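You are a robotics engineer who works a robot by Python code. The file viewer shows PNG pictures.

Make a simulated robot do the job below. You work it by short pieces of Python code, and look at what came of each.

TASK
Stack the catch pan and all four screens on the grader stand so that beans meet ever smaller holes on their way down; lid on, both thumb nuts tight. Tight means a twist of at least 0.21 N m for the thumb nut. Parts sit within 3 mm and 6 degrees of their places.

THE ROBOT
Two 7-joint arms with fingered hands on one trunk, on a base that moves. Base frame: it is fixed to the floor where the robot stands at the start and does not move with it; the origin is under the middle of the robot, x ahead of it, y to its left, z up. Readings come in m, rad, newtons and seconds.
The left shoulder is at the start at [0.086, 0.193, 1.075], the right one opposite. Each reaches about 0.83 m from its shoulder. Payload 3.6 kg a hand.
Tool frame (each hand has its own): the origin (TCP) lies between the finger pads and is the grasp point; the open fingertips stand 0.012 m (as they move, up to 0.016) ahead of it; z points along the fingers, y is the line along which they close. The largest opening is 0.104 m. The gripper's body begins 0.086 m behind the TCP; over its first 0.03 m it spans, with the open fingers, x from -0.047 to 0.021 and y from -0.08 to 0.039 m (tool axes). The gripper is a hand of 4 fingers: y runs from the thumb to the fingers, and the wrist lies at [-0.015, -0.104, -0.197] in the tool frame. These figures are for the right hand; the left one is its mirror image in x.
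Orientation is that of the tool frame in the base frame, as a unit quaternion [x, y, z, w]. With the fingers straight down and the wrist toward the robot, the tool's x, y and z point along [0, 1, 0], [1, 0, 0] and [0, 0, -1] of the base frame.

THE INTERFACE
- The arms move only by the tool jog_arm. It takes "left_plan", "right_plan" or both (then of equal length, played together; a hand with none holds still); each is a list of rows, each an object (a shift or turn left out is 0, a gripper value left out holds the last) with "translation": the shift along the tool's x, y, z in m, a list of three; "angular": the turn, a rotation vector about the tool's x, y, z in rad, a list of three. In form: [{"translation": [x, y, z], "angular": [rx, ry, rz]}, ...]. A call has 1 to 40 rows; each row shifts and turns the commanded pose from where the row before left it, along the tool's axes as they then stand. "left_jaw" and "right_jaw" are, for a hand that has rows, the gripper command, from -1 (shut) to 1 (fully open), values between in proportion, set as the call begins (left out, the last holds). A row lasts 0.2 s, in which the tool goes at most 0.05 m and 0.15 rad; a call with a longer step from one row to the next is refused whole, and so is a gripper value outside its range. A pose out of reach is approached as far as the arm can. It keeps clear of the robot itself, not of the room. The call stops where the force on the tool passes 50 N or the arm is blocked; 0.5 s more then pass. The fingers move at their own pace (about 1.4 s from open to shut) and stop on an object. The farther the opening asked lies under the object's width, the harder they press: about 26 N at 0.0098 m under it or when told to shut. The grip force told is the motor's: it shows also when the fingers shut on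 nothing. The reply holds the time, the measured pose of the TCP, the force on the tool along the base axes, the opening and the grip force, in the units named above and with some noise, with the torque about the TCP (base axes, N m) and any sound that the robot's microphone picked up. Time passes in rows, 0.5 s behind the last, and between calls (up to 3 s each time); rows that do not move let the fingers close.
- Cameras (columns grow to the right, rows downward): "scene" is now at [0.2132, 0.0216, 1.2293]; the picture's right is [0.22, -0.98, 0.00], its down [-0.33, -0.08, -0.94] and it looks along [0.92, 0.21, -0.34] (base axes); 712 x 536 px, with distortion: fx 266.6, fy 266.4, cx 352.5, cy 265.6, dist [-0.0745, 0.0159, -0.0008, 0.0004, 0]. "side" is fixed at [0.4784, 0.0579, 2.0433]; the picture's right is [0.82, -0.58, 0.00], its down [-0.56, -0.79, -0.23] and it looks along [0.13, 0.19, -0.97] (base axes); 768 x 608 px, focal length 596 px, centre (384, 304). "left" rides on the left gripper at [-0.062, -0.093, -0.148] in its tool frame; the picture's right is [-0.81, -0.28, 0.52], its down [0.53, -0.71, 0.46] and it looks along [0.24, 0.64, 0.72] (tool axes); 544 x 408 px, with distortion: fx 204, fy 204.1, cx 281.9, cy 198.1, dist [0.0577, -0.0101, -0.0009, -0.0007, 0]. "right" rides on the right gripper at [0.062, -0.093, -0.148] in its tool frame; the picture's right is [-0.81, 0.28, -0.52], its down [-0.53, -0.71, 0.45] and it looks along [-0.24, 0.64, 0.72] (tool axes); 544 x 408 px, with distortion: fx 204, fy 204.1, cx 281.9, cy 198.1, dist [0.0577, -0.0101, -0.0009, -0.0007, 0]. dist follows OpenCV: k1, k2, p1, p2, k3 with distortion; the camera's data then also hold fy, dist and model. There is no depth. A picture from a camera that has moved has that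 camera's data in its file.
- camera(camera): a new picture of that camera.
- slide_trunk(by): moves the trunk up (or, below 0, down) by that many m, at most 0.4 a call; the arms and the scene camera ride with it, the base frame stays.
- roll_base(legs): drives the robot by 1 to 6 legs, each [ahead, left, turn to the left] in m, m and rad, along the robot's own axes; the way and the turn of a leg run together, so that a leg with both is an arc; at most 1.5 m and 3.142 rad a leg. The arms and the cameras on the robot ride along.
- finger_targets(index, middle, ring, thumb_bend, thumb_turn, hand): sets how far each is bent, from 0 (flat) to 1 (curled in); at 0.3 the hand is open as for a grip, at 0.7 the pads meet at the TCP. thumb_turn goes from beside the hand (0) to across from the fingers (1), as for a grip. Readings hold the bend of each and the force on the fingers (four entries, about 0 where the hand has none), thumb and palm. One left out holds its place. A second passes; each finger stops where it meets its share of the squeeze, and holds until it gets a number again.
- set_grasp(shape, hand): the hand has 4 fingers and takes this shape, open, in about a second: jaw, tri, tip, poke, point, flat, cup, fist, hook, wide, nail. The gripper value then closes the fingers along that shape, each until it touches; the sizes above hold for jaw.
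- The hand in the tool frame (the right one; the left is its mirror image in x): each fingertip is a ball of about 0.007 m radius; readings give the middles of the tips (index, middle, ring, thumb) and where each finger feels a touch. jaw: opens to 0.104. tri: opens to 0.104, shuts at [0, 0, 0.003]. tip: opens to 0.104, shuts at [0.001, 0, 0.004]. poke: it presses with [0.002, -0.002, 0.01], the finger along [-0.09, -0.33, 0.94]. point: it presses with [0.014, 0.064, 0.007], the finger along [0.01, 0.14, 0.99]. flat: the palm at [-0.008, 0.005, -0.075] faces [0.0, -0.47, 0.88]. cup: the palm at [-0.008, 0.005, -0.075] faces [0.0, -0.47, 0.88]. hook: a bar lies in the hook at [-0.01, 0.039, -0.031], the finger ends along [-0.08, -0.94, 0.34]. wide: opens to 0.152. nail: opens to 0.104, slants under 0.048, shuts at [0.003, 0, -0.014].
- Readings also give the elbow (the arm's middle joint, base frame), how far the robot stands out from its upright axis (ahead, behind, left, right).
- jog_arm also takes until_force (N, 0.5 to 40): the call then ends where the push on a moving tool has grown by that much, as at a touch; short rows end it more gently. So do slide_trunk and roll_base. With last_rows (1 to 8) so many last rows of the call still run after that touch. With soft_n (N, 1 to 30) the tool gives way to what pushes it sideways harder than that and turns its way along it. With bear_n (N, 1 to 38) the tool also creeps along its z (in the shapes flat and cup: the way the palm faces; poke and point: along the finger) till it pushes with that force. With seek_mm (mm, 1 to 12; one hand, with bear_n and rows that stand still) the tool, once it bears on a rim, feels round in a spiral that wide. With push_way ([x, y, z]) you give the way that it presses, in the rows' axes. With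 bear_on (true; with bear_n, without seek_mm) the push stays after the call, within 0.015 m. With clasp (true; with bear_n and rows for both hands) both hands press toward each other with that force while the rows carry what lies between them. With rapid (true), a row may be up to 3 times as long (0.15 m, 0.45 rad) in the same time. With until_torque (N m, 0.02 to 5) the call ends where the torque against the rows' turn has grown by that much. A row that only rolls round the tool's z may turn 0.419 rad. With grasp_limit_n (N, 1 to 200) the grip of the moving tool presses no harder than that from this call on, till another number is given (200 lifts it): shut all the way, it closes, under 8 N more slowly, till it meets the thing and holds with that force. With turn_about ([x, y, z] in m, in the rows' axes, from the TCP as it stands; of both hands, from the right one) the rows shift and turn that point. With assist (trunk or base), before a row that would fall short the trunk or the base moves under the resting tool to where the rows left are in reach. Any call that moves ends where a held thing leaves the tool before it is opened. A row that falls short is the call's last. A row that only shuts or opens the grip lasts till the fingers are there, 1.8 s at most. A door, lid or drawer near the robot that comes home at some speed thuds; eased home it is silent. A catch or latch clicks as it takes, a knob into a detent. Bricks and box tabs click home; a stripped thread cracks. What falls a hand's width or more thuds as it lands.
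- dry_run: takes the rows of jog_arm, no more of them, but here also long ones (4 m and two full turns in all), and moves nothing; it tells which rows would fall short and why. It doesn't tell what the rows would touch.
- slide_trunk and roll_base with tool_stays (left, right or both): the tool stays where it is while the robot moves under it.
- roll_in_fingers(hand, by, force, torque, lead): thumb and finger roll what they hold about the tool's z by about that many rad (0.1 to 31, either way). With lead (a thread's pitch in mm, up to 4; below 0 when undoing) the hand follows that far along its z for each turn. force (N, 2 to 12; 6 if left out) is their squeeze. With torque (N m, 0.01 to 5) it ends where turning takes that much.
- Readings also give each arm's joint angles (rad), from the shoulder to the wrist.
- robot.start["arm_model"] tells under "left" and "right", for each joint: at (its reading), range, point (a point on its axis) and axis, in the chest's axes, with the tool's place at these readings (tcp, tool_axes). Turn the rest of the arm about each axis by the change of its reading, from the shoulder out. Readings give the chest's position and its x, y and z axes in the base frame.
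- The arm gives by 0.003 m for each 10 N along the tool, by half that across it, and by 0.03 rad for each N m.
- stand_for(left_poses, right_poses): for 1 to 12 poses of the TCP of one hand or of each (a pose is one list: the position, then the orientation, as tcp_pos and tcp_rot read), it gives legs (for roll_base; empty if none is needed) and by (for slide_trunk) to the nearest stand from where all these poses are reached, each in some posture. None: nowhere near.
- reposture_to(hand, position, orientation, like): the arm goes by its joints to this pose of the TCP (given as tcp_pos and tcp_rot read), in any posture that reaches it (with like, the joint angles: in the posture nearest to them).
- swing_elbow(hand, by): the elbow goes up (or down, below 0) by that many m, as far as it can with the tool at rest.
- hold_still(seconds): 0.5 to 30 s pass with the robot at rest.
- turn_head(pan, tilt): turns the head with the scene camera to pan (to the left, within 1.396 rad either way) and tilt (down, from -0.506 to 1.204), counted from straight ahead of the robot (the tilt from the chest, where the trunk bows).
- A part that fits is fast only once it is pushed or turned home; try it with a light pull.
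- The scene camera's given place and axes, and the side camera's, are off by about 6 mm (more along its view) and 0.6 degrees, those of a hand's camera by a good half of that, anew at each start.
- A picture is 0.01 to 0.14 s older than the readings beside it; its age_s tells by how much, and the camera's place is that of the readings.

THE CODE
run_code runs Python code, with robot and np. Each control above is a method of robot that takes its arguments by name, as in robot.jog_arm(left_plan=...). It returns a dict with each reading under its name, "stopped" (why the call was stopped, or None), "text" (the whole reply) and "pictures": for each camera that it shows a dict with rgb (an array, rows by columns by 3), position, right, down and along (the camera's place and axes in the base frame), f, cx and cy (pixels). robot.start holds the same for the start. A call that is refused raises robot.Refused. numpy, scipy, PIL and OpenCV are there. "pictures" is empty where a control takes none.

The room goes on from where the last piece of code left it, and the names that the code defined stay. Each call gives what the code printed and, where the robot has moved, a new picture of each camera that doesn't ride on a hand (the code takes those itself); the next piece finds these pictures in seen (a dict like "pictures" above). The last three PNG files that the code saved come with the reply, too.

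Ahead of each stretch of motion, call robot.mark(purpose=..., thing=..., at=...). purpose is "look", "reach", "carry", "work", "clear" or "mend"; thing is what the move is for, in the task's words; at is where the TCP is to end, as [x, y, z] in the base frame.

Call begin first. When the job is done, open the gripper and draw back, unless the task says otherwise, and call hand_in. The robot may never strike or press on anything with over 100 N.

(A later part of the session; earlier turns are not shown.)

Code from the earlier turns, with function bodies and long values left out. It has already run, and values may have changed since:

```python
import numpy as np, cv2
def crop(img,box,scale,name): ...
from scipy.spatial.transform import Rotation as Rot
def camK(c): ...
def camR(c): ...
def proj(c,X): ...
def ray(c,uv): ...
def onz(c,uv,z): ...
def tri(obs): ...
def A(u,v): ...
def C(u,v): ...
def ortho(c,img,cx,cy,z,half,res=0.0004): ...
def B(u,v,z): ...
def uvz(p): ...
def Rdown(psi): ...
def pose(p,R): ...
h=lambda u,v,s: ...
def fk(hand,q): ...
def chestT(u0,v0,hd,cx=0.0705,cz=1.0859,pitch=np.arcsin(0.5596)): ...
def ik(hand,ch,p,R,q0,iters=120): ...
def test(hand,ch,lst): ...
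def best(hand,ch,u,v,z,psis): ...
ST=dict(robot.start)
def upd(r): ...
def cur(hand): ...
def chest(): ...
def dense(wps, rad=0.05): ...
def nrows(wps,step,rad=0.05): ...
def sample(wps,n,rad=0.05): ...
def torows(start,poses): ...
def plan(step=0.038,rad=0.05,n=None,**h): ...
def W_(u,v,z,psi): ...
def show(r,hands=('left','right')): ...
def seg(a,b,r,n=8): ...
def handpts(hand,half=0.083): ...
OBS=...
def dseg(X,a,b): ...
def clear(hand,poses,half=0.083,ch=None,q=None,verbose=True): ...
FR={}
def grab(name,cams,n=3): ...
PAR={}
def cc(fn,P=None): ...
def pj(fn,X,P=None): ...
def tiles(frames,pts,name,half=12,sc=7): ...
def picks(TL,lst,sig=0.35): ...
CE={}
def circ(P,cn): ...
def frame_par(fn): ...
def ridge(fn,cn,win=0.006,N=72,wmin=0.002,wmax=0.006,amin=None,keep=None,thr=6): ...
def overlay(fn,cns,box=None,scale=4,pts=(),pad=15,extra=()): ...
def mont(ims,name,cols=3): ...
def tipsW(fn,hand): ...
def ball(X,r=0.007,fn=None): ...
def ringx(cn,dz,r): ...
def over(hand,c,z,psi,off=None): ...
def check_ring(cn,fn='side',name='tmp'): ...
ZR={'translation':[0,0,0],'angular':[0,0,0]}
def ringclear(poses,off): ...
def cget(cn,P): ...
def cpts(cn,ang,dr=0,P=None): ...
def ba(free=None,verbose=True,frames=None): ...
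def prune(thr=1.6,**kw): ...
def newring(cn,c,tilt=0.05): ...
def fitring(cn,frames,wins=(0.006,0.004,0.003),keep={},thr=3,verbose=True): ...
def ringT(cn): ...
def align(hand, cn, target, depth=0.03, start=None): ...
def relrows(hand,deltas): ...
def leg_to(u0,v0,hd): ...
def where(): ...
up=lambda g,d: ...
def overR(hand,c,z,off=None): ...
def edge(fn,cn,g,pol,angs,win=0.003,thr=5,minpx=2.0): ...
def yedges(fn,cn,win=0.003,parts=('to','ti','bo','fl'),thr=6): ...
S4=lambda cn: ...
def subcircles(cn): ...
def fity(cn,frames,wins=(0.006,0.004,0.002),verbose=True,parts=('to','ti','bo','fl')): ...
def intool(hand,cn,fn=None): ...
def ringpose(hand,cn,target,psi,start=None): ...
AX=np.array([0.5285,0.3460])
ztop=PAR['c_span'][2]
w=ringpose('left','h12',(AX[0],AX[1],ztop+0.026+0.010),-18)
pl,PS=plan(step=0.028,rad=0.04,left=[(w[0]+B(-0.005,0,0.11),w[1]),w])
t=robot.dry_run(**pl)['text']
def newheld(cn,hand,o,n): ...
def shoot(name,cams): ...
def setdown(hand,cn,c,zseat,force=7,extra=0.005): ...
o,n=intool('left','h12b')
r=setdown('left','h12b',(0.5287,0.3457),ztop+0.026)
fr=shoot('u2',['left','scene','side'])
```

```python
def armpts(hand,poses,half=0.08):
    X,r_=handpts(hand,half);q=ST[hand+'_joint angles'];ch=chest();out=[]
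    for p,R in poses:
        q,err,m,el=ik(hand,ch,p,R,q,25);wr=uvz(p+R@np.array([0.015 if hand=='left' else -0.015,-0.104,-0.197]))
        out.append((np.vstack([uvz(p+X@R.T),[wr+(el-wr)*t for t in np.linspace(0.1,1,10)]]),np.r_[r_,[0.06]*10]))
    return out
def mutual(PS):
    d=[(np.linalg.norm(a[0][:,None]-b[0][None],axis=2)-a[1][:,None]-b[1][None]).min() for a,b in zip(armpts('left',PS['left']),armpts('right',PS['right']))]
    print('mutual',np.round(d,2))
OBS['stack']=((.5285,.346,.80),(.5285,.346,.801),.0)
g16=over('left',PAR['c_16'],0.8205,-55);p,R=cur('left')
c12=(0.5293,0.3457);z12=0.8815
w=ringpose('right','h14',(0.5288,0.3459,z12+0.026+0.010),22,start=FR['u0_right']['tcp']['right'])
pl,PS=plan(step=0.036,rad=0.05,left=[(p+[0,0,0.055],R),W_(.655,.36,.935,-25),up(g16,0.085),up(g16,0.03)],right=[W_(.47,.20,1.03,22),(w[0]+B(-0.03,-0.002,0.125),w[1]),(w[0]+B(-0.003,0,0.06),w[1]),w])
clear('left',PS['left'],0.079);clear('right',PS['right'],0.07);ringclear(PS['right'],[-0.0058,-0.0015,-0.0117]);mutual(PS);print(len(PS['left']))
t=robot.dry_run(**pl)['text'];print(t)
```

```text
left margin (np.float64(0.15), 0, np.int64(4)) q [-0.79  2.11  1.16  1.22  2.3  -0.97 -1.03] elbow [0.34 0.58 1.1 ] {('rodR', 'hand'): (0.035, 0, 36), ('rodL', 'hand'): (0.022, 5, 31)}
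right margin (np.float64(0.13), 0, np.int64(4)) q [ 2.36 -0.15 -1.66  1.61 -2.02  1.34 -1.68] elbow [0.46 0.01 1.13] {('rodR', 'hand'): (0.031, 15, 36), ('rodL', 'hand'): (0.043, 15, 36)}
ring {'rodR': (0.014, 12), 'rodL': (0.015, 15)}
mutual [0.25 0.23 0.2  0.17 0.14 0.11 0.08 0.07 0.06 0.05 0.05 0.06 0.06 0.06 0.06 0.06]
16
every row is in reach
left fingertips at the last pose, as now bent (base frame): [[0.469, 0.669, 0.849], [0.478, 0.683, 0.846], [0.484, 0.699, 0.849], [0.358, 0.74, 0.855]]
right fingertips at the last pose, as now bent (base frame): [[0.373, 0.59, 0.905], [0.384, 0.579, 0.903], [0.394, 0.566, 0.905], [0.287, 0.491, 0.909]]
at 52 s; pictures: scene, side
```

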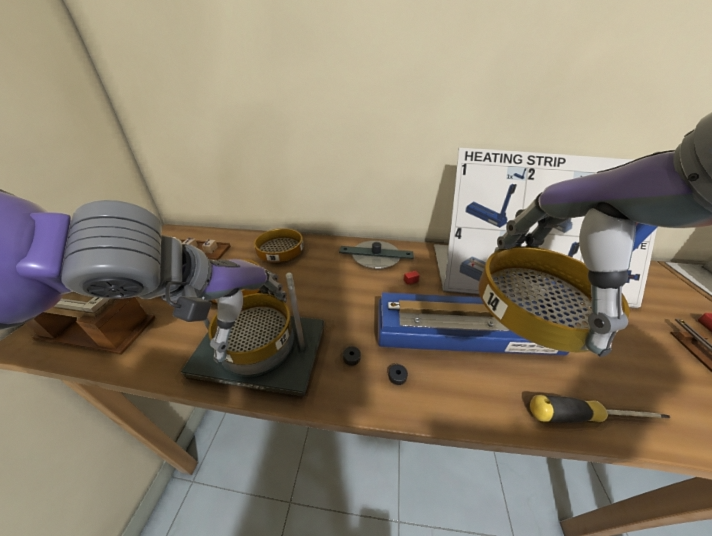

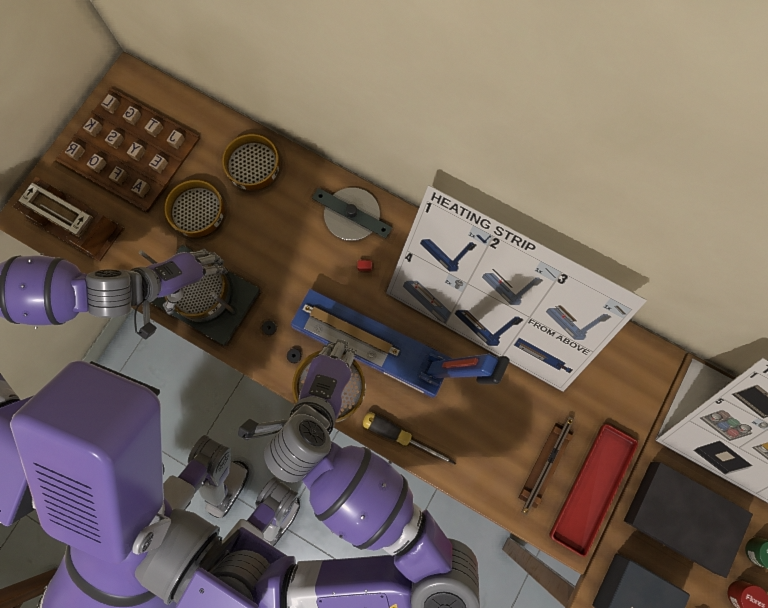

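```python
robot.mark(purpose='clear',thing='screen 12',at=list(g16[0]))
r=robot.jog_arm(left_plan=[ZR],left_jaw=0.88);show(r,['left'])
fr=shoot('u3',['left','scene']);newring('s12',np.r_[c12,z12]);fity('s12',fr,(0.004,0.002))
assert abs(PAR['c_s12'][2]-z12)<0.002
o,n=intool('right','h14','u0_right');p,R=cur('left')
pl,PS=plan(step=0.036,rad=0.05,left=[(p+[0,0,0.055],R),W_(.655,.36,.935,-25),up(g16,0.085),up(g16,0.03)],right=[W_(.47,.20,1.035,22),(w[0]+B(-0.03,-0.002,0.13),w[1]),(w[0]+B(-0.003,0,0.06),w[1]),w])
robot.mark(purpose='carry',thing='screen 14',at=list(w[0]-[0,0,0.01]))
r=robot.jog_arm(**pl);show(r);print(uvz(w[0]))
fr=shoot('u4',['right','left','scene','side']);newheld('h14b','right',o,n)
for f in fr[:2]: fity('h14b',[f],(0.004,0.002))
print(intool('right','h14b'))
mont([overlay(f,S4('h14b'),scale=600,pad=25) for f in ['u4_right','u4_scene','u4_side']]+[overlay('u4_left',S4('16'),box=(130,60,480,408),scale=600)],'a.png',2)
```

```text
t 53.7 stopped: None
left uvz [0.5328 0.3386 0.869 ] psi -17.9 zax [ 0.0051  0.0132 -0.9999] F [-0.1  0.4  1. ] M [0.01 0.   0.03] w 0.1431 g 0.1
   q [-0.527, 1.862, 1.035, 2.354, 1.068, -0.974, 0.927] elbow [0.27   0.615  1.1126] ff [0.1, 0.0, 0.0, 0.1, 0.1, 0.1]
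["left joints allow a turn about the tool's z of: [3.84, -2.094]"]
s12 [ 0.5299  0.3446  0.8819  0.0027 -0.0072] {'u3_left:to': (0.9, 50), 'u3_left:ti': (0.7, 24), 'u3_scene:to': (1.2, 38), 'u3_scene:ti': (0.9, 35), 'u3_scene:bo': (1.0, 25), 'u3_scene:fl': (0.8, 27)}
t 57.4 stopped: None
left uvz [0.6763 0.4649 0.852 ] psi -55.3 zax [-0.0045  0.0056 -1.    ] F [-0.4 -0.4 -0.6] M [-0.02  0.01 -0.01] w 0.1433 g 0.0
   q [-0.852, 2.107, 1.283, 1.213, 2.224, -1.014, -0.991] elbow [0.3416 0.5788 1.0904] ff [0.0, 0.1, 0.1, 0.0, 0.0, 0.1]
right uvz [0.5286 0.3521 0.906 ] psi 21.9 zax [-0.0085  0.0002 -1.    ] F [ 0.1 -0.  -1.3] M [-0.   -0.05 -0.01] w 0.1143 g 18.0
   q [2.339, -0.147, -1.628, 1.606, -2.039, 1.367, -1.691] elbow [0.4588 0.011  1.1261] ff [16.2, 6.0, 5.8, 0.1, 26.5, 0.1]
["left joints allow a turn about the tool's z of: [0.698, -2.793]", "right joints allow a turn about the tool's z of: [0.524, -0.873]"]
[0.5279 0.3518 0.9058]
h14b [ 0.5292  0.3475  0.9183 -0.0023  0.0006] {'u4_right:to': (0.7, 41), 'u4_right:ti': (0.7, 21), 'u4_right:fl': (0.3, 16)}
h14b [0.5294 0.3461 0.9177 0.     0.    ] {}
(array([-0.0058, -0.0015, -0.0117]), array([ 0.0033, -0.0078, -1.    ]))
at 57 s; pictures: scene, side, a.png
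```

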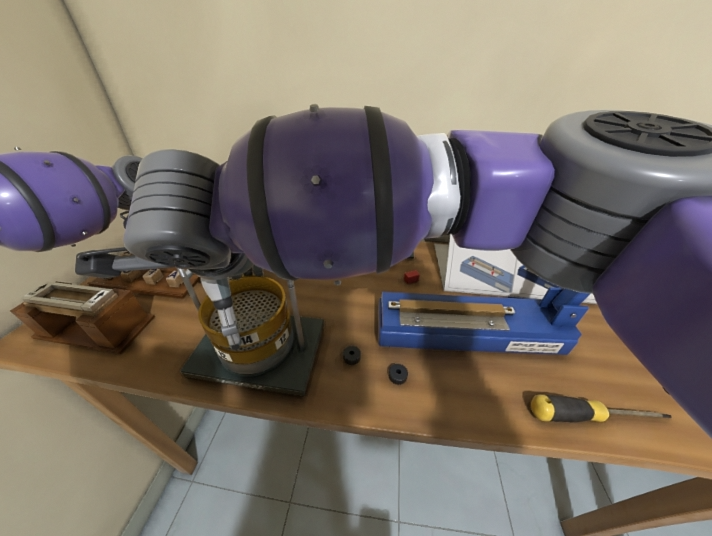

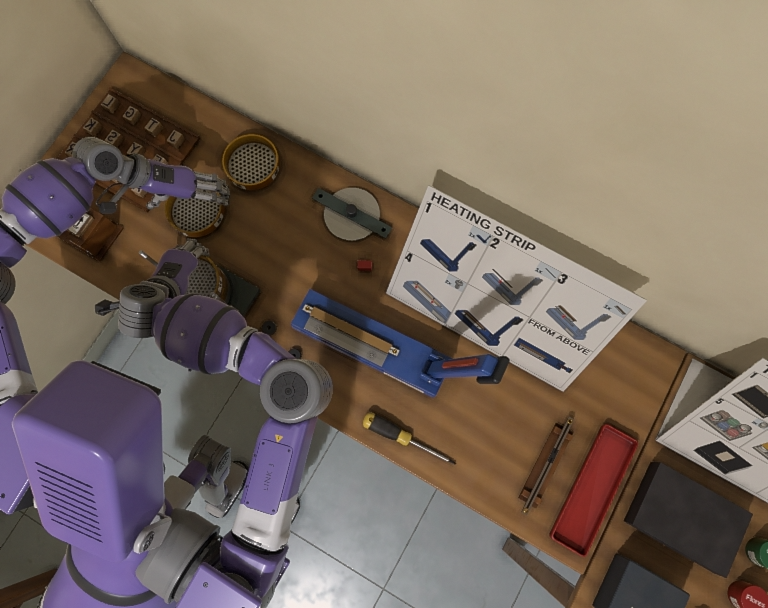

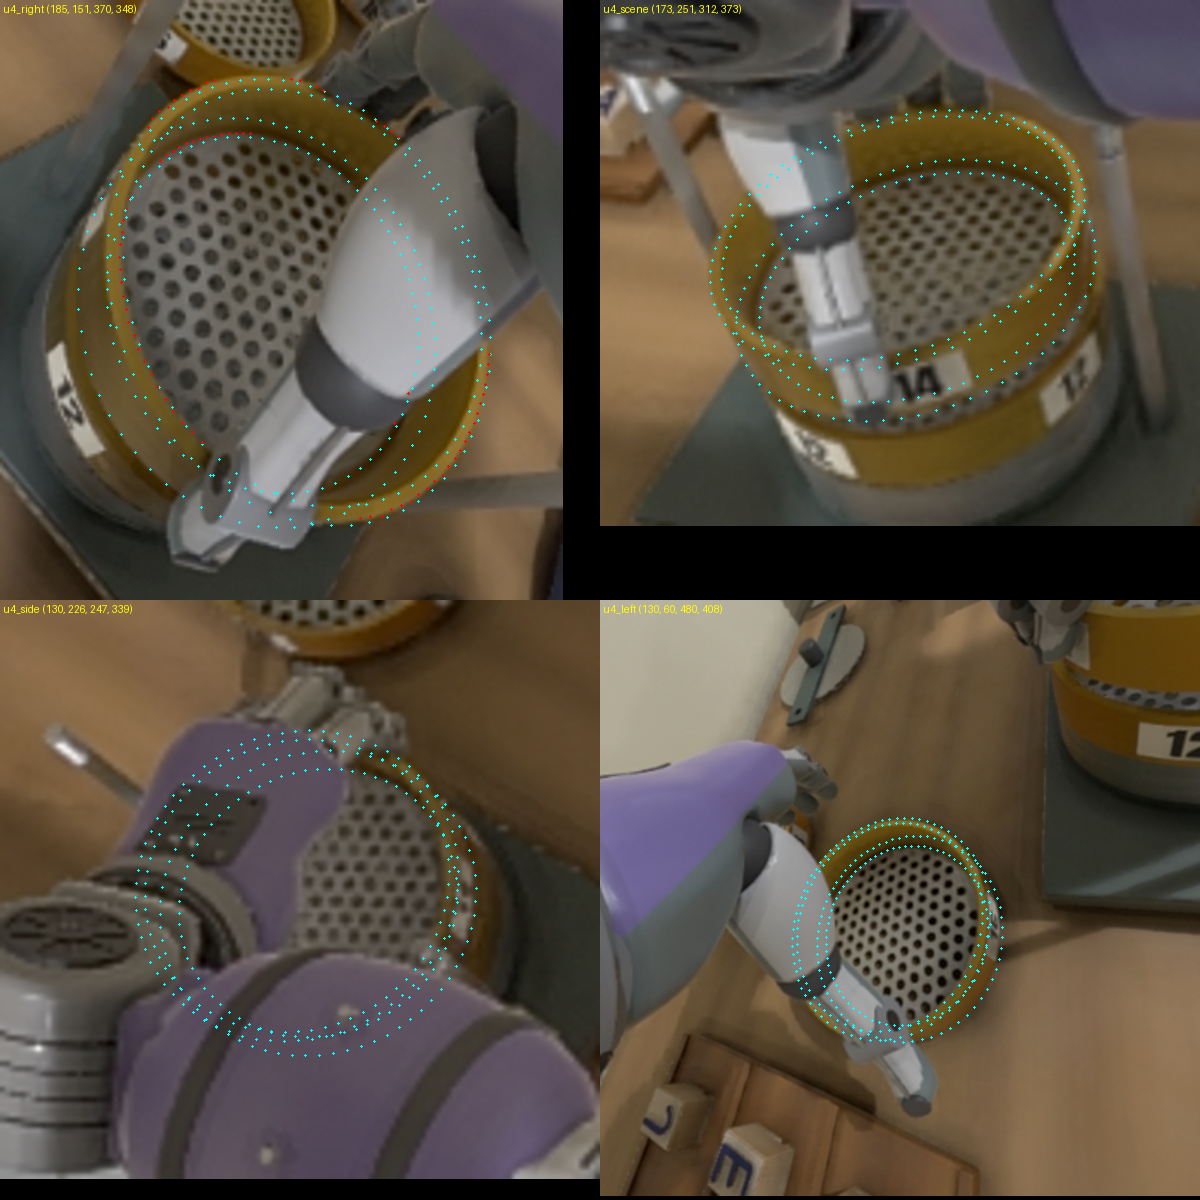

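```python
fity('h14b',['u4_scene'],(0.004,0.002));fity('h14b',['u4_scene','u4_right'],(0.003,0.002))
fity('s12',['u3_scene'],(0.002,))
o,n=intool('right','h14b');print(o,n)
r=setdown('right','h14b',(0.5290,0.3456),z12+0.026);show(r,['right'])
fr=shoot('u5',['right','scene','left']);newheld('s14','right',o,n)
for f in fr[:2]: fity('s14',[f],(0.004,0.002))
fity('s14',fr[:2],(0.003,0.002));print(intool('right','s14'))
mont([overlay(f,S4('s14'),scale=600,pad=25) for f in fr[:2]]+[overlay('u5_left',[],box=(330,0,544,214),scale=600)],'a.png',3)
```

```text
h14b [ 0.5292  0.3458  0.92    0.0047 -0.0057] {'u4_scene:to': (0.8, 49), 'u4_scene:ti': (0.8, 30), 'u4_scene:bo': (1.0, 26), 'u4_scene:fl': (0.4, 30)}
h14b [ 0.5297  0.3474  0.9182  0.0121 -0.0044] {'u4_right:to': (0.9, 39), 'u4_right:ti': (0.7, 21), 'u4_right:fl': (0.4, 15), 'u4_scene:to': (0.9, 36), 'u4_scene:ti': (0.9, 31), 'u4_scene:bo': (0.8, 24), 'u4_scene:fl': (0.5, 32)}
s12 [ 0.5287  0.3449  0.8827  0.0042 -0.0062] {'u3_scene:to': (0.9, 36), 'u3_scene:ti': (0.8, 38), 'u3_scene:bo': (0.7, 26), 'u3_scene:fl': (0.4, 27)}
[-0.0047 -0.0008 -0.0122] [ 0.0119 -0.0174 -0.9998]
from [0.5286 0.3521 0.906 ] to [0.5278 0.3503 0.904 ] [0.5278 0.3503 0.8903]
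t 60.0 stopped: stopped in row 9 (right hand): the force on the tool changed by as much as was asked; the commanded pose now lies on the row's line, as far along as the tool got
right uvz [0.5271 0.3514 0.8951] psi 22.0 zax [-0.0139  0.0116 -0.9998] F [-0.3  0.   0.6] M [-0.03 -0.17 -0.01] w 0.1144 g 18.1
   q [2.26, -0.134, -1.607, 1.621, -2.107, 1.393, -1.696] elbow [0.4636 0.0108 1.1025] ff [16.2, 6.2, 6.0, 0.0, 26.5, 0.1]
["right joints allow a turn about the tool's z of: [0.524, -0.873]", "stopped in row 9 (right hand): the force on the tool changed by as much as was asked; the commanded pose now lies on the row's line, as far along as the tool got"]
s14 [ 0.5276  0.3457  0.9083 -0.0091 -0.0032] {'u5_right:to': (1.1, 46), 'u5_right:ti': (0.8, 20), 'u5_right:bo': (1.6, 8), 'u5_right:fl': (0.5, 19)}
s14 [ 0.5274  0.3439  0.9084 -0.0043 -0.0032] {'u5_scene:to': (1.0, 45), 'u5_scene:ti': (0.9, 27), 'u5_scene:bo': (1.2, 13), 'u5_scene:fl': (0.6, 37)}
s14 [ 0.5282  0.3453  0.9074  0.0038 -0.0058] {'u5_right:to': (1.0, 44), 'u5_right:ti': (0.5, 21), 'u5_right:fl': (0.9, 19), 'u5_scene:to': (1.0, 40), 'u5_scene:ti': (0.8, 32), 'u5_scene:bo': (1.1, 10), 'u5_scene:fl': (0.4, 37)}
(array([-0.0059, -0.0013, -0.0124]), array([ 0.0227, -0.0099, -0.9997]))
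at 60 s; pictures: scene, side, a.png
```

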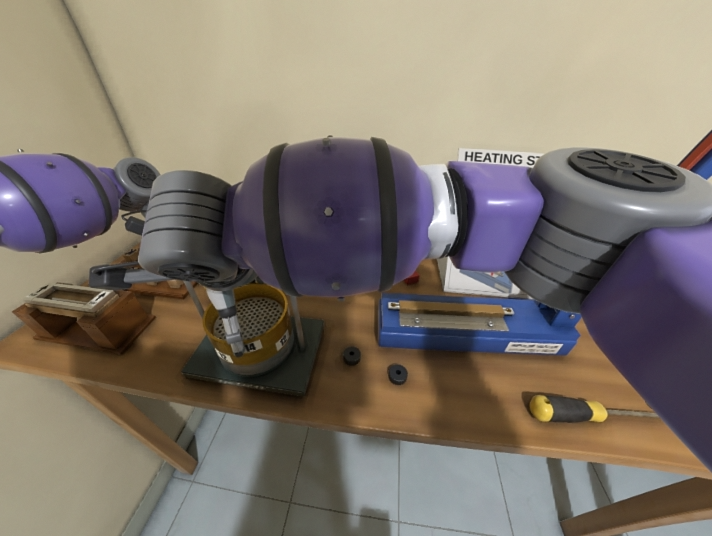

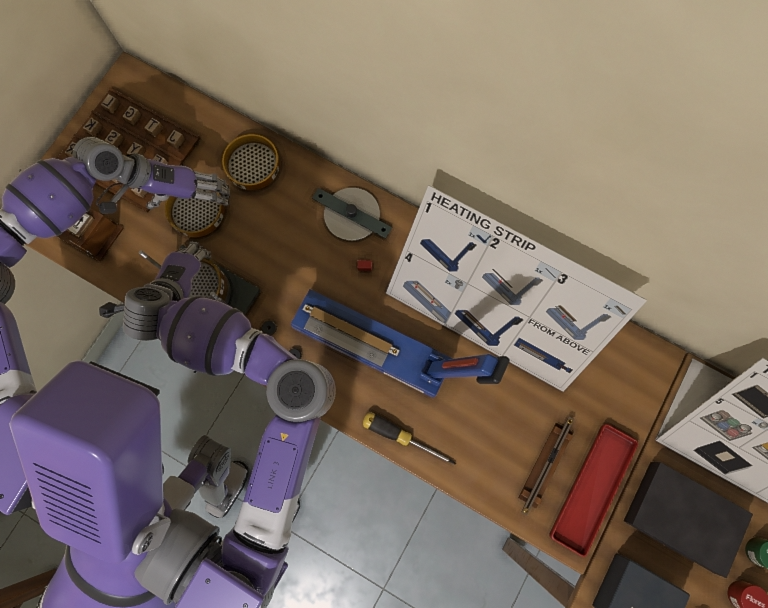

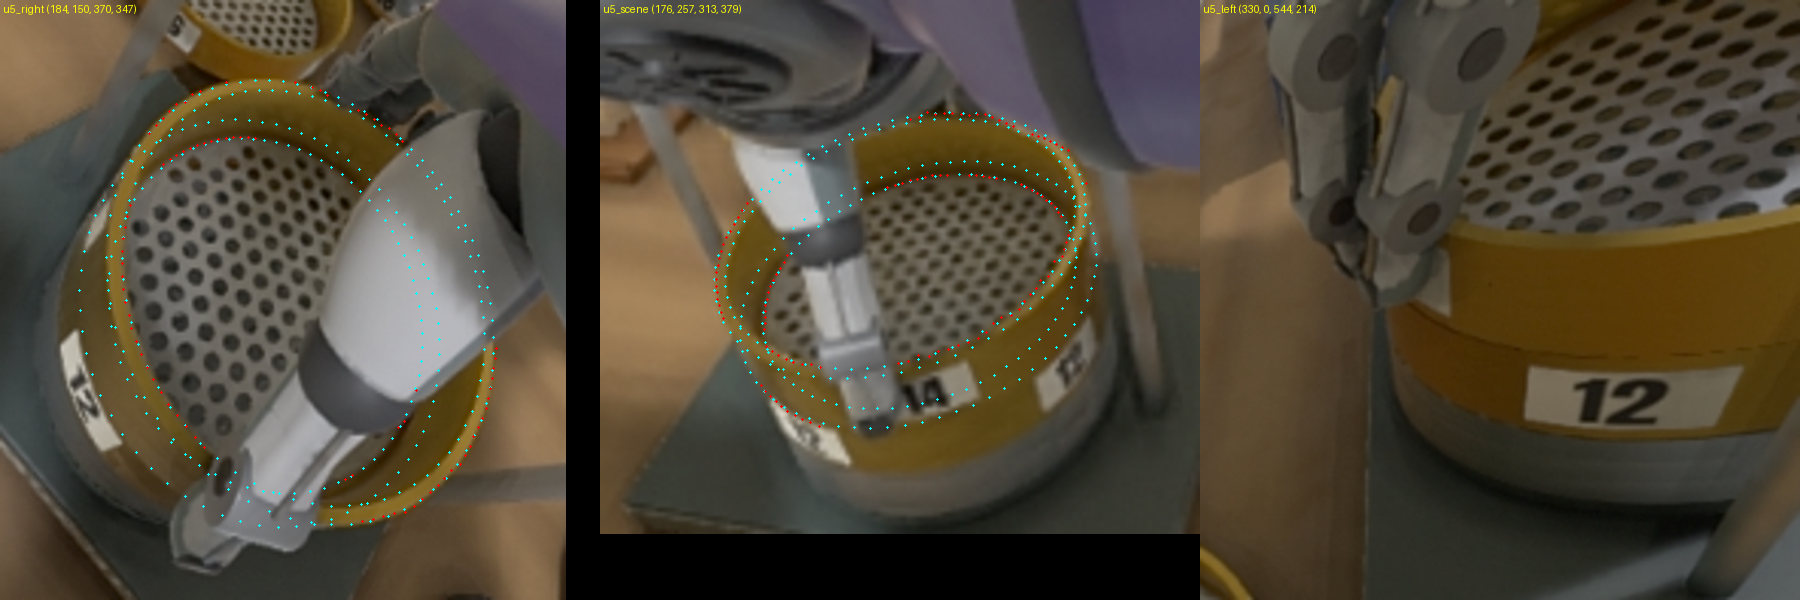

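```python
fity('16',['u5_left'],(),verbose=False) if False else None
newring('t',np.r_[PAR['c_16'],PAR['ring'][0]],0.01);fity('t',['u5_left'],(0.004,0.002));print(PAR['c_16'])
for k in [k for k in CE if k[1].startswith('t:')]: del CE[k]
g16=overR('left',PAR['c_16'],0.8205);p,R=cur('right')
park=W_(0.76,0.15,0.93,15)
pl,PS=plan(step=0.036,rad=0.05,right=[(p+[0,0,0.06],R),W_(.60,.335,1.0,22),W_(.67,.27,1.0,18),park])
clear('right',PS['right'],0.079);print(len(PS['right']))
pl,PS=plan(step=0.036,rad=0.05,right=[(p+[0,0,0.06],R),W_(.56,.33,1.02,22),W_(.64,.25,1.02,18),park])
clear('right',PS['right'],0.079);n=len(PS['right']);PS['left']=[cur('left')]*n;mutual(PS)
t=robot.dry_run(**pl)['text'];print(t)
```

```text
t [ 0.6809  0.4694  0.837   0.0079 -0.0024] {'u5_left:to': (0.6, 44), 'u5_left:ti': (0.6, 24)}
[0.6798 0.4681]
right margin (np.float64(0.26), 0, np.int64(2)) q [ 2.29  0.22 -1.62  1.15 -1.88  1.11 -2.38] elbow [ 0.47 -0.1   1.11] {('rodR', 'hand'): (0.025, 5, 27), ('rodL', 'hand'): (0.045, 0, 36)}
14
right margin (np.float64(0.26), 0, np.int64(2)) q [ 2.29  0.22 -1.61  1.15 -1.88  1.11 -2.39] elbow [ 0.47 -0.1   1.11] {('rodR', 'hand'): (0.03, 0, 36), ('rodL', 'hand'): (0.045, 0, 36)}
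mutual [0.07 0.06 0.07 0.07 0.09 0.1  0.13 0.15 0.16 0.17 0.19 0.21 0.22 0.23]
every row is in reach
right fingertips at the last pose, as now bent (base frame): [[0.674, 0.498, 0.928], [0.685, 0.484, 0.926], [0.693, 0.469, 0.929], [0.576, 0.409, 0.932]]
at 60 s; pictures: scene, side
```

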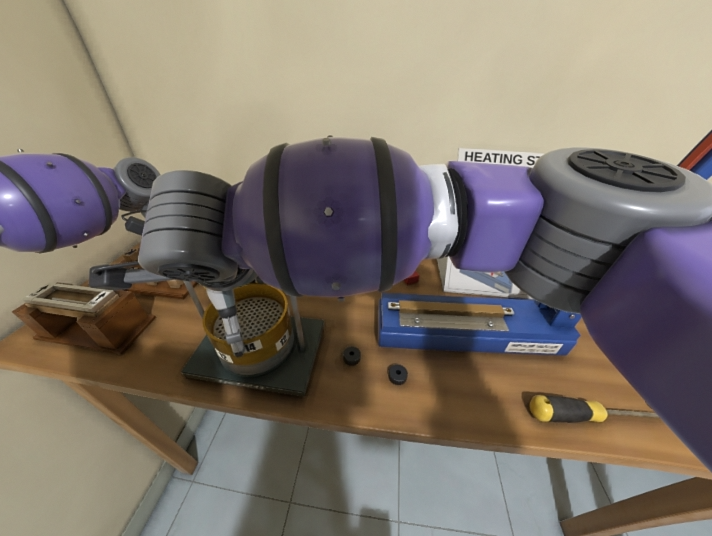

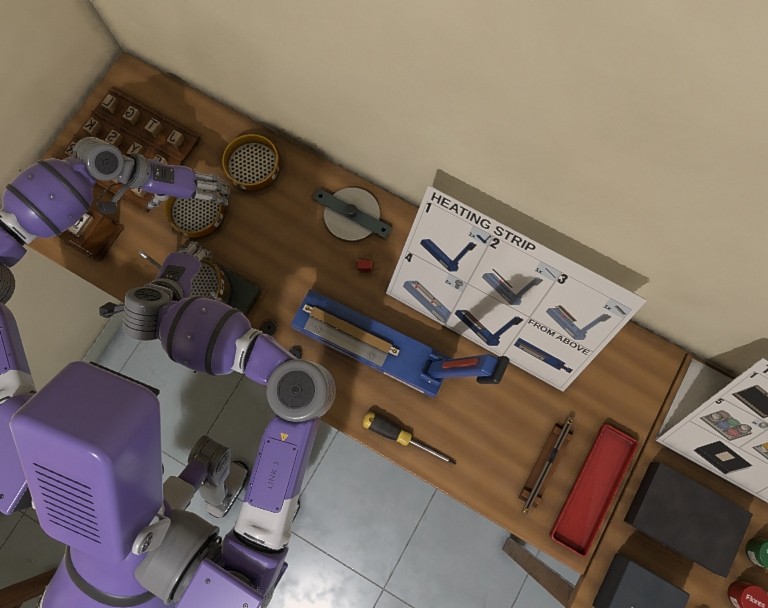

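```python
robot.mark(purpose='clear',thing='screen 14',at=list(park[0]))
r=robot.jog_arm(right_plan=[ZR],right_jaw=0.88);show(r,['right'])
p,R=cur('right');g16=overR('left',(0.6803,0.4687),0.8205)
pl,PS=plan(step=0.036,rad=0.05,right=[(p+[0,0,0.06],R),W_(.56,.33,1.02,22),W_(.64,.25,1.02,18),park],left=[g16])
robot.mark(purpose='reach',thing='screen 16',at=list(g16[0]))
r=robot.jog_arm(**pl);show(r);print(uvz(g16[0]))
fr=shoot('u6',['left','scene','side','right'])
newring('t',np.r_[PAR['c_16'],PAR['ring'][0]],0.01);fity('t',['u6_left'],(0.004,0.002));o,n=intool('left','t');print(o)
for k in [k for k in CE if k[1].startswith('t:')]: del CE[k]
for k in [k for k in CE if k[1].startswith('s14')]: del CE[k]
for f in fr[1:]: fity('s14',[f],(0.003,0.002))
fity('s14',fr[1:],(0.003,0.002))
mont([overlay('u6_left',S4('t'),scale=600,pad=25)]+[overlay(f,S4('s14'),scale=600,pad=25) for f in fr[1:3]],'a.png',3)
if abs(o[0]-0.005)<0.004 and abs(o[1])<0.004 and not r['stopped']:
    r=robot.jog_arm(left_plan=[ZR],left_jaw=-1,grasp_limit_n=18);show(r,['left']);print(r.get('left_touch'))
```

```text
t 61.3 stopped: None
right uvz [0.5269 0.3513 0.8949] psi 22.0 zax [-0.0182  0.0103 -0.9998] F [-0.4  0.6 -0.1] M [0.   0.01 0.01] w 0.1428 g 0.1
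   q [2.26, -0.134, -1.606, 1.62, -2.103, 1.393, -1.698] elbow [0.463  0.0063 1.1032] ff [0.0, 0.0, 0.1, 0.0, 0.1, 0.1]
["right joints allow a turn about the tool's z of: [0.524, -0.873]"]
t 64.5 stopped: None
left uvz [0.6767 0.4658 0.8216] psi -55.2 zax [-0.0016 -0.0042 -1.    ] F [-0.4 -0.1  0.2] M [-0.01 -0.    0.01] w 0.1433 g 0.0
   q [-0.93, 2.117, 1.283, 1.187, 2.258, -0.956, -1.052] elbow [0.3472 0.5755 1.0756] ff [0.0, 0.0, 0.0, 0.1, 0.0, 0.0]
right uvz [0.7606 0.1498 0.9288] psi 15.1 zax [ 0.  0. -1.] F [0.4 0.1 0.3] M [ 0.01 -0.    0.  ] w 0.1429 g 0.0
   q [2.269, 0.216, -1.585, 1.134, -1.897, 1.119, -2.407] elbow [ 0.4648 -0.1033  1.1102] ff [0.1, 0.0, 0.0, 0.0, 0.1, 0.0]
["left joints allow a turn about the tool's z of: [0.698, -0.524]", "right joints allow a turn about the tool's z of: [1.047, -0.349]"]
[0.6762 0.4659 0.8205]
t [ 0.6806  0.4667  0.8355  0.004  -0.0024] {'u6_left:to': (1.0, 51), 'u6_left:ti': (0.6, 23), 'u6_left:bo': (0.5, 10), 'u6_left:fl': (0.6, 14)}
[ 0.0036  0.0015 -0.0139]
s14 [ 0.5265  0.3432  0.9099  0.0003 -0.0085] {'u6_scene:to': (0.6, 61), 'u6_scene:ti': (0.8, 34), 'u6_scene:bo': (1.4, 14), 'u6_scene:fl': (0.6, 56)}
s14 [ 0.5268  0.3381  0.9275 -0.0022 -0.0511] {'u6_side:to': (0.7, 58), 'u6_side:ti': (1.1, 31), 'u6_side:bo': (1.1, 11), 'u6_side:fl': (0.5, 52)}
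s14 [0.5282 0.3467 0.9073 0.     0.    ] {}
s14 [ 0.5282  0.3454  0.9077  0.0061 -0.0087] {'u6_scene:to': (1.0, 61), 'u6_scene:ti': (0.7, 37), 'u6_scene:bo': (1.0, 9), 'u6_scene:fl': (0.4, 57), 'u6_side:to': (1.3, 55), 'u6_side:ti': (1.1, 28), 'u6_side:bo': (1.3, 12), 'u6_side:fl': (0.5, 55)}
t 66.2 stopped: None
left uvz [0.6763 0.4665 0.8221] psi -55.2 zax [ 0.0005 -0.006  -1.    ] F [1.4 0.1 4.6] M [ 0.02  0.05 -0.08] w 0.1164 g 18.0
   q [-0.93, 2.115, 1.283, 1.187, 2.258, -0.96, -1.054] elbow [0.3469 0.5737 1.0792] ff [13.3, 6.4, 2.9, 0.0, 22.5, 0.1]
["left joints allow a turn about the tool's z of: [0.698, -0.524]"]
[[-0.006, 0.0588, -0.009], [0.0101, 0.0597, 0.0001], [0.0268, 0.0556, -0.0029], [-0.0014, -0.0616, -0.0097]]
at 66 s; pictures: scene, side, a.png
```

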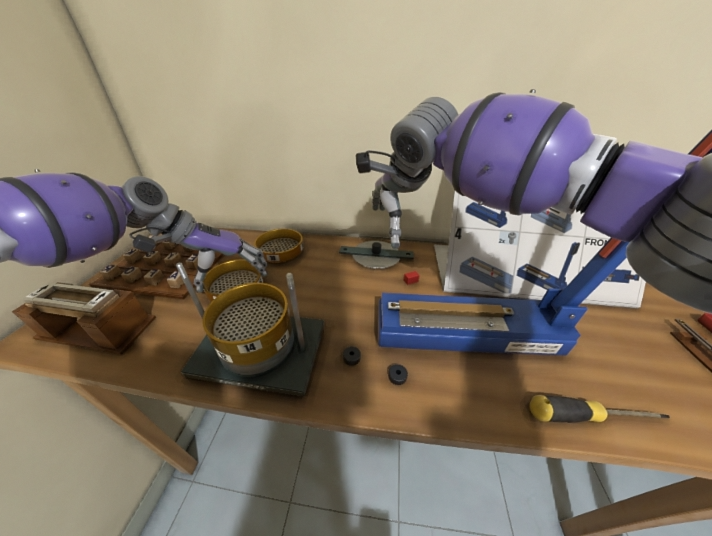

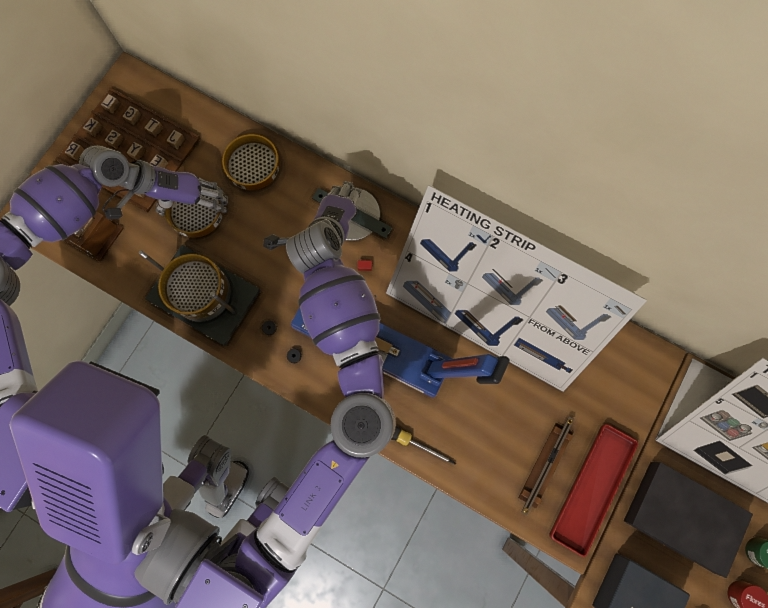

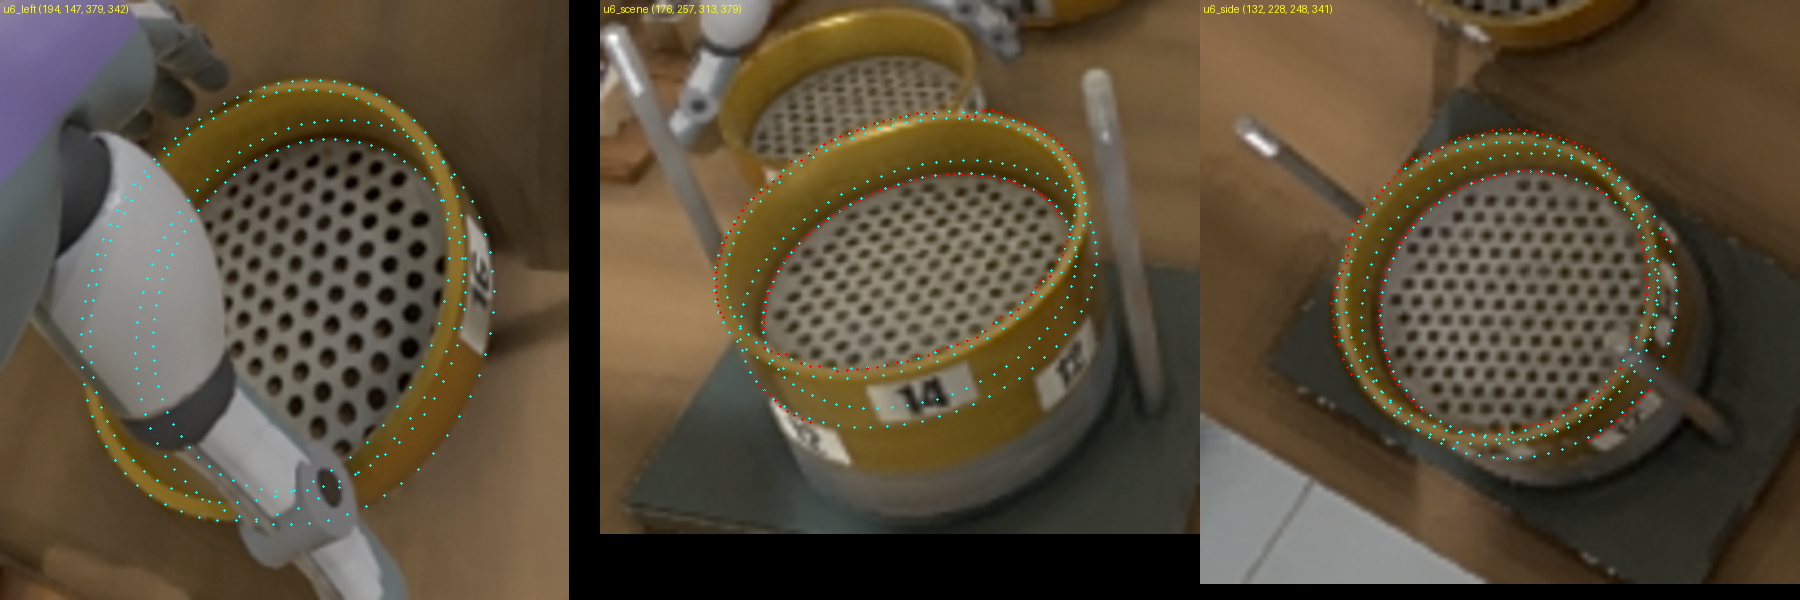

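```python
for k in [k for k in CE if k[1].startswith('s14') and k[0]=='u6_right']: del CE[k]
z14=0.9076;C14=(0.5284,0.3456);off=np.array([0.005,-0.002,-0.012])
p,R=cur('left')
pl,PS=plan(step=0.034,rad=0.045,left=[(p+[0,0,0.10],R),over('left',(0.655,0.365),0.965,-40,off),over('left',C14,0.958,-32,off),over('left',C14,z14+0.036-0.012,-32,off)])
clear('left',PS['left'],0.07);ringclear(PS['left'],off);n=len(PS['left']);print(n);PS['right']=[cur('right')]*n;mutual(PS)
t=robot.dry_run(**pl)['text'];print(t)
assert 'short' not in t
```

```text
left margin (np.float64(0.23), 12, np.int64(4)) q [-0.15  1.84  0.85  2.28  1.52 -0.91  0.44] elbow [0.25 0.62 1.14] {('rodL', 'hand'): (0.016, 8, 31), ('rodR', 'hand'): (0.041, 12, 6)}
ring {'rodR': (0.014, 11), 'rodL': (0.015, 10)}
13
mutual [0.24 0.23 0.23 0.2  0.18 0.15 0.13 0.11 0.1  0.1  0.11 0.12 0.13]
every row is in reach
left fingertips at the last pose, as now bent (base frame): [[0.402, 0.513, 0.929], [0.403, 0.53, 0.927], [0.402, 0.548, 0.929], [0.271, 0.536, 0.932]]
at 66 s; pictures: scene, side
```

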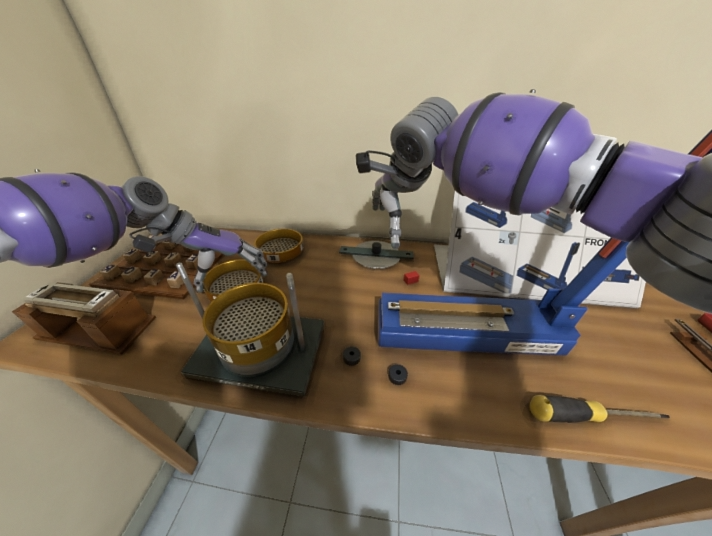

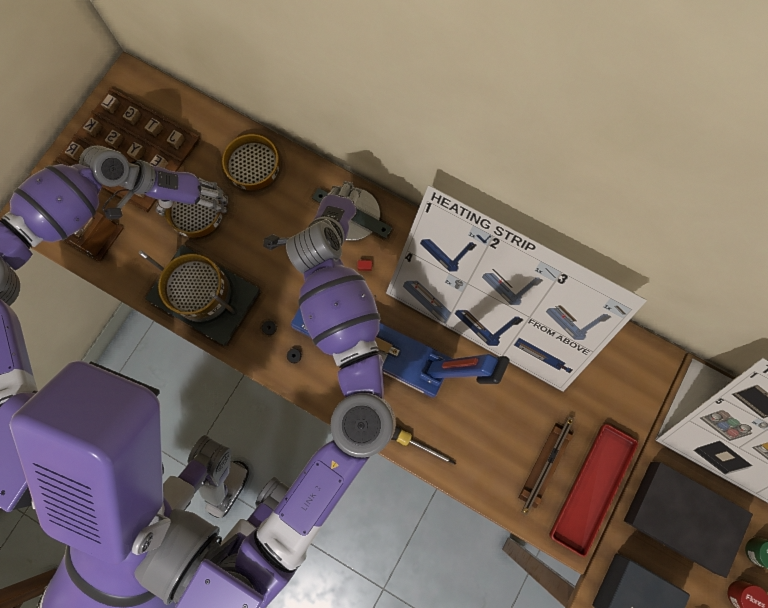

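```python
pl,PS=plan(step=0.032,rad=0.045,left=[(p+[0,0,0.10],R),over('left',(0.665,0.352),0.965,-30,off),over('left',C14,0.958,-25,off),over('left',C14,z14+0.036-0.012,-25,off)])
clear('left',PS['left'],0.07);ringclear(PS['left'],off);n=len(PS['left']);PS['right']=[cur('right')]*n;mutual(PS)
t=robot.dry_run(**pl)['text'];assert 'short' not in t
robot.mark(purpose='carry',thing='screen 16',at=list(PS['left'][-1][0]-[0,0,0.01]))
r=robot.jog_arm(**pl);show(r,['left']);print(uvz(PS['left'][-1][0]))
fr=shoot('u7',['left','scene','side']);newheld('h16','left',off,np.array([0,0,-1.]))
for f in fr[:2]: fity('h16',[f])
fity('h16',fr,(0.003,0.002));print(intool('left','h16'))
mont([overlay(f,S4('h16'),scale=620) for f in fr],'a.png',3)
```

```text
left margin (np.float64(0.2), 14, np.int64(4)) q [-0.12  1.86  0.82  2.32  1.42 -0.94  0.65] elbow [0.25 0.61 1.15] {('rodL', 'hand'): (0.03, 10, 31), ('rodR', 'hand'): (0.048, 14, 6)}
ring {'rodR': (0.014, 14), 'rodL': (0.015, 12)}
mutual [0.24 0.23 0.23 0.21 0.19 0.17 0.15 0.13 0.11 0.1  0.1  0.1  0.11 0.12 0.13]
t 69.7 stopped: None
left uvz [0.526  0.3402 0.9277] psi -25.2 zax [-0.0009  0.0082 -1.    ] F [-0.3  0.  -1.8] M [ 0.02 -0.01 -0.01] w 0.1148 g 18.3
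   q [-0.351, 1.826, 1.061, 2.321, 1.379, -1.007, 0.641] elbow [0.2521 0.6166 1.1283] ff [14.7, 6.8, 2.5, 0.1, 23.5, 0.1]
["left joints allow a turn about the tool's z of: [3.491, -2.269]"]
[0.5281 0.3402 0.9316]
h16 [0.5264 0.3441 0.9409 0.0127 0.031 ] {'u7_left:to': (0.8, 53), 'u7_left:ti': (0.6, 22), 'u7_left:fl': (0.7, 11)}
h16 [0.5284 0.3458 0.9394 0.0226 0.0343] {'u7_scene:to': (1.1, 34), 'u7_scene:ti': (0.6, 38), 'u7_scene:bo': (0.9, 10), 'u7_scene:fl': (0.4, 43)}
h16 [0.5264 0.3443 0.9413 0.0178 0.0247] {'u7_left:to': (0.8, 48), 'u7_left:ti': (0.6, 23), 'u7_left:fl': (0.7, 10), 'u7_scene:to': (1.3, 30), 'u7_scene:ti': (0.7, 38), 'u7_scene:bo': (1.3, 10), 'u7_scene:fl': (0.4, 43), 'u7_side:to': (0.9, 6), 'u7_side:ti': (1.1, 29), 'u7_side:fl': (0.6, 11)}
(array([ 0.0039, -0.0014, -0.0136]), array([-0.0229, -0.0098, -0.9997]))
at 70 s; pictures: scene, side, a.png
```

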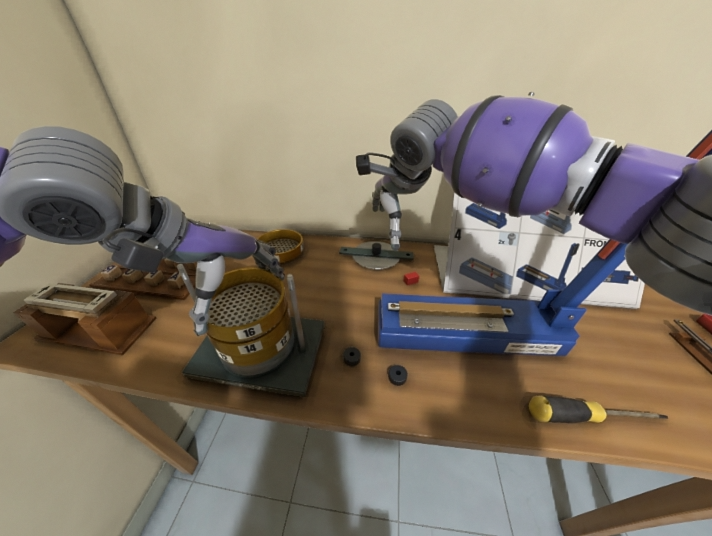

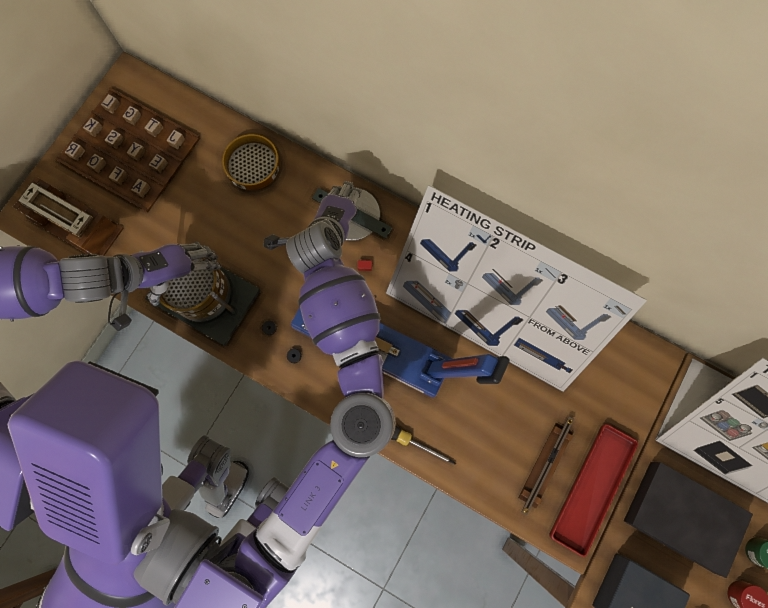

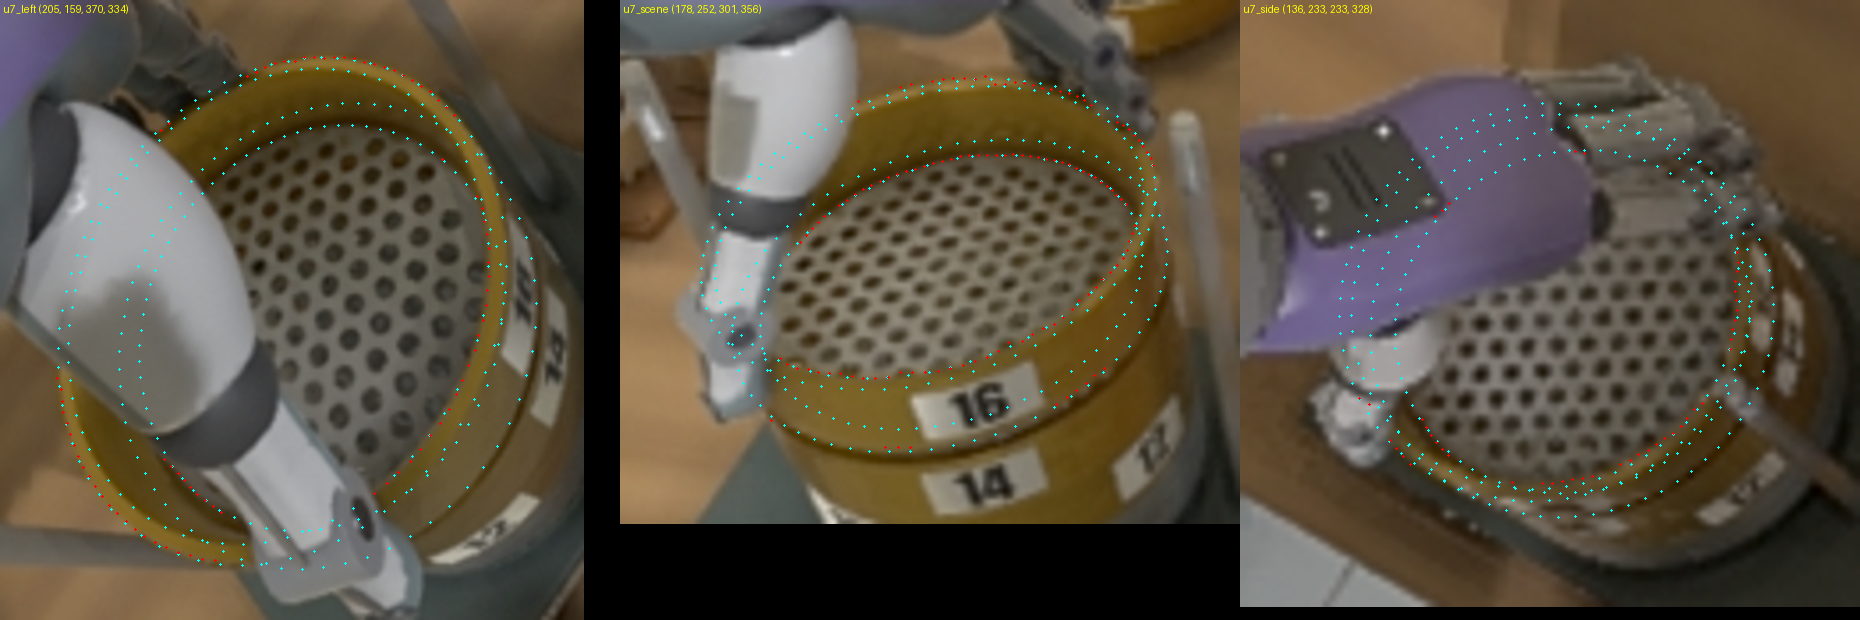

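```python
o,n=intool('left','h16')
r=setdown('left','h16',(0.5283,0.3456),z14+0.026,extra=0.006);show(r,['left'])
fr=shoot('u8',['left','scene','side']);newheld('s16','left',o,n)
for f in fr[:2]: fity('s16',[f],(0.004,0.002))
fity('s16',fr,(0.003,0.002));print(intool('left','s16'))
mont([overlay(f,[],box=b,scale=750) for f,b in zip(fr[:2],[(200,150,400,350),(170,245,315,390)])],'a.png',3)
```

```text
from [0.526  0.3402 0.9277] to [0.5277 0.3412 0.9271] [0.5277 0.3412 0.9141]
t 72.2 stopped: stopped in row 9 (left hand): the force on the tool changed by as much as was asked; the commanded pose now lies on the row's line, as far along as the tool got
left uvz [0.5296 0.34   0.921 ] psi -25.1 zax [-0.0074 -0.0261 -0.9996] F [ 0.2  0.4 -0.2] M [-0.03 -0.03  0.01] w 0.1142 g 17.6
   q [-0.365, 1.82, 1.042, 2.307, 1.381, -0.965, 0.632] elbow [0.2523 0.6201 1.1239] ff [14.4, 7.9, 4.2, 0.0, 25.4, 0.0]
["left joints allow a turn about the tool's z of: [3.491, -2.269]", "stopped in row 9 (left hand): the force on the tool changed by as much as was asked; the commanded pose now lies on the row's line, as far along as the tool got"]
s16 [ 0.5291  0.3434  0.9329  0.0039 -0.0014] {'u8_left:to': (0.8, 52), 'u8_left:ti': (0.5, 22), 'u8_left:fl': (0.5, 10)}
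s16 [0.5312 0.3447 0.9318 0.0086 0.0039] {'u8_scene:to': (1.0, 31), 'u8_scene:ti': (0.6, 37), 'u8_scene:fl': (0.4, 40)}
s16 [ 0.5291  0.3436  0.9334  0.0113 -0.0066] {'u8_left:to': (0.8, 47), 'u8_left:ti': (0.6, 22), 'u8_left:fl': (0.7, 11), 'u8_scene:to': (1.0, 29), 'u8_scene:ti': (0.9, 35), 'u8_scene:fl': (0.4, 40), 'u8_side:ti': (1.1, 25), 'u8_side:fl': (0.2, 8)}
(array([ 0.0027, -0.0019, -0.0124]), array([-0.0257, -0.0087, -0.9996]))
at 72 s; pictures: scene, side, a.png
```

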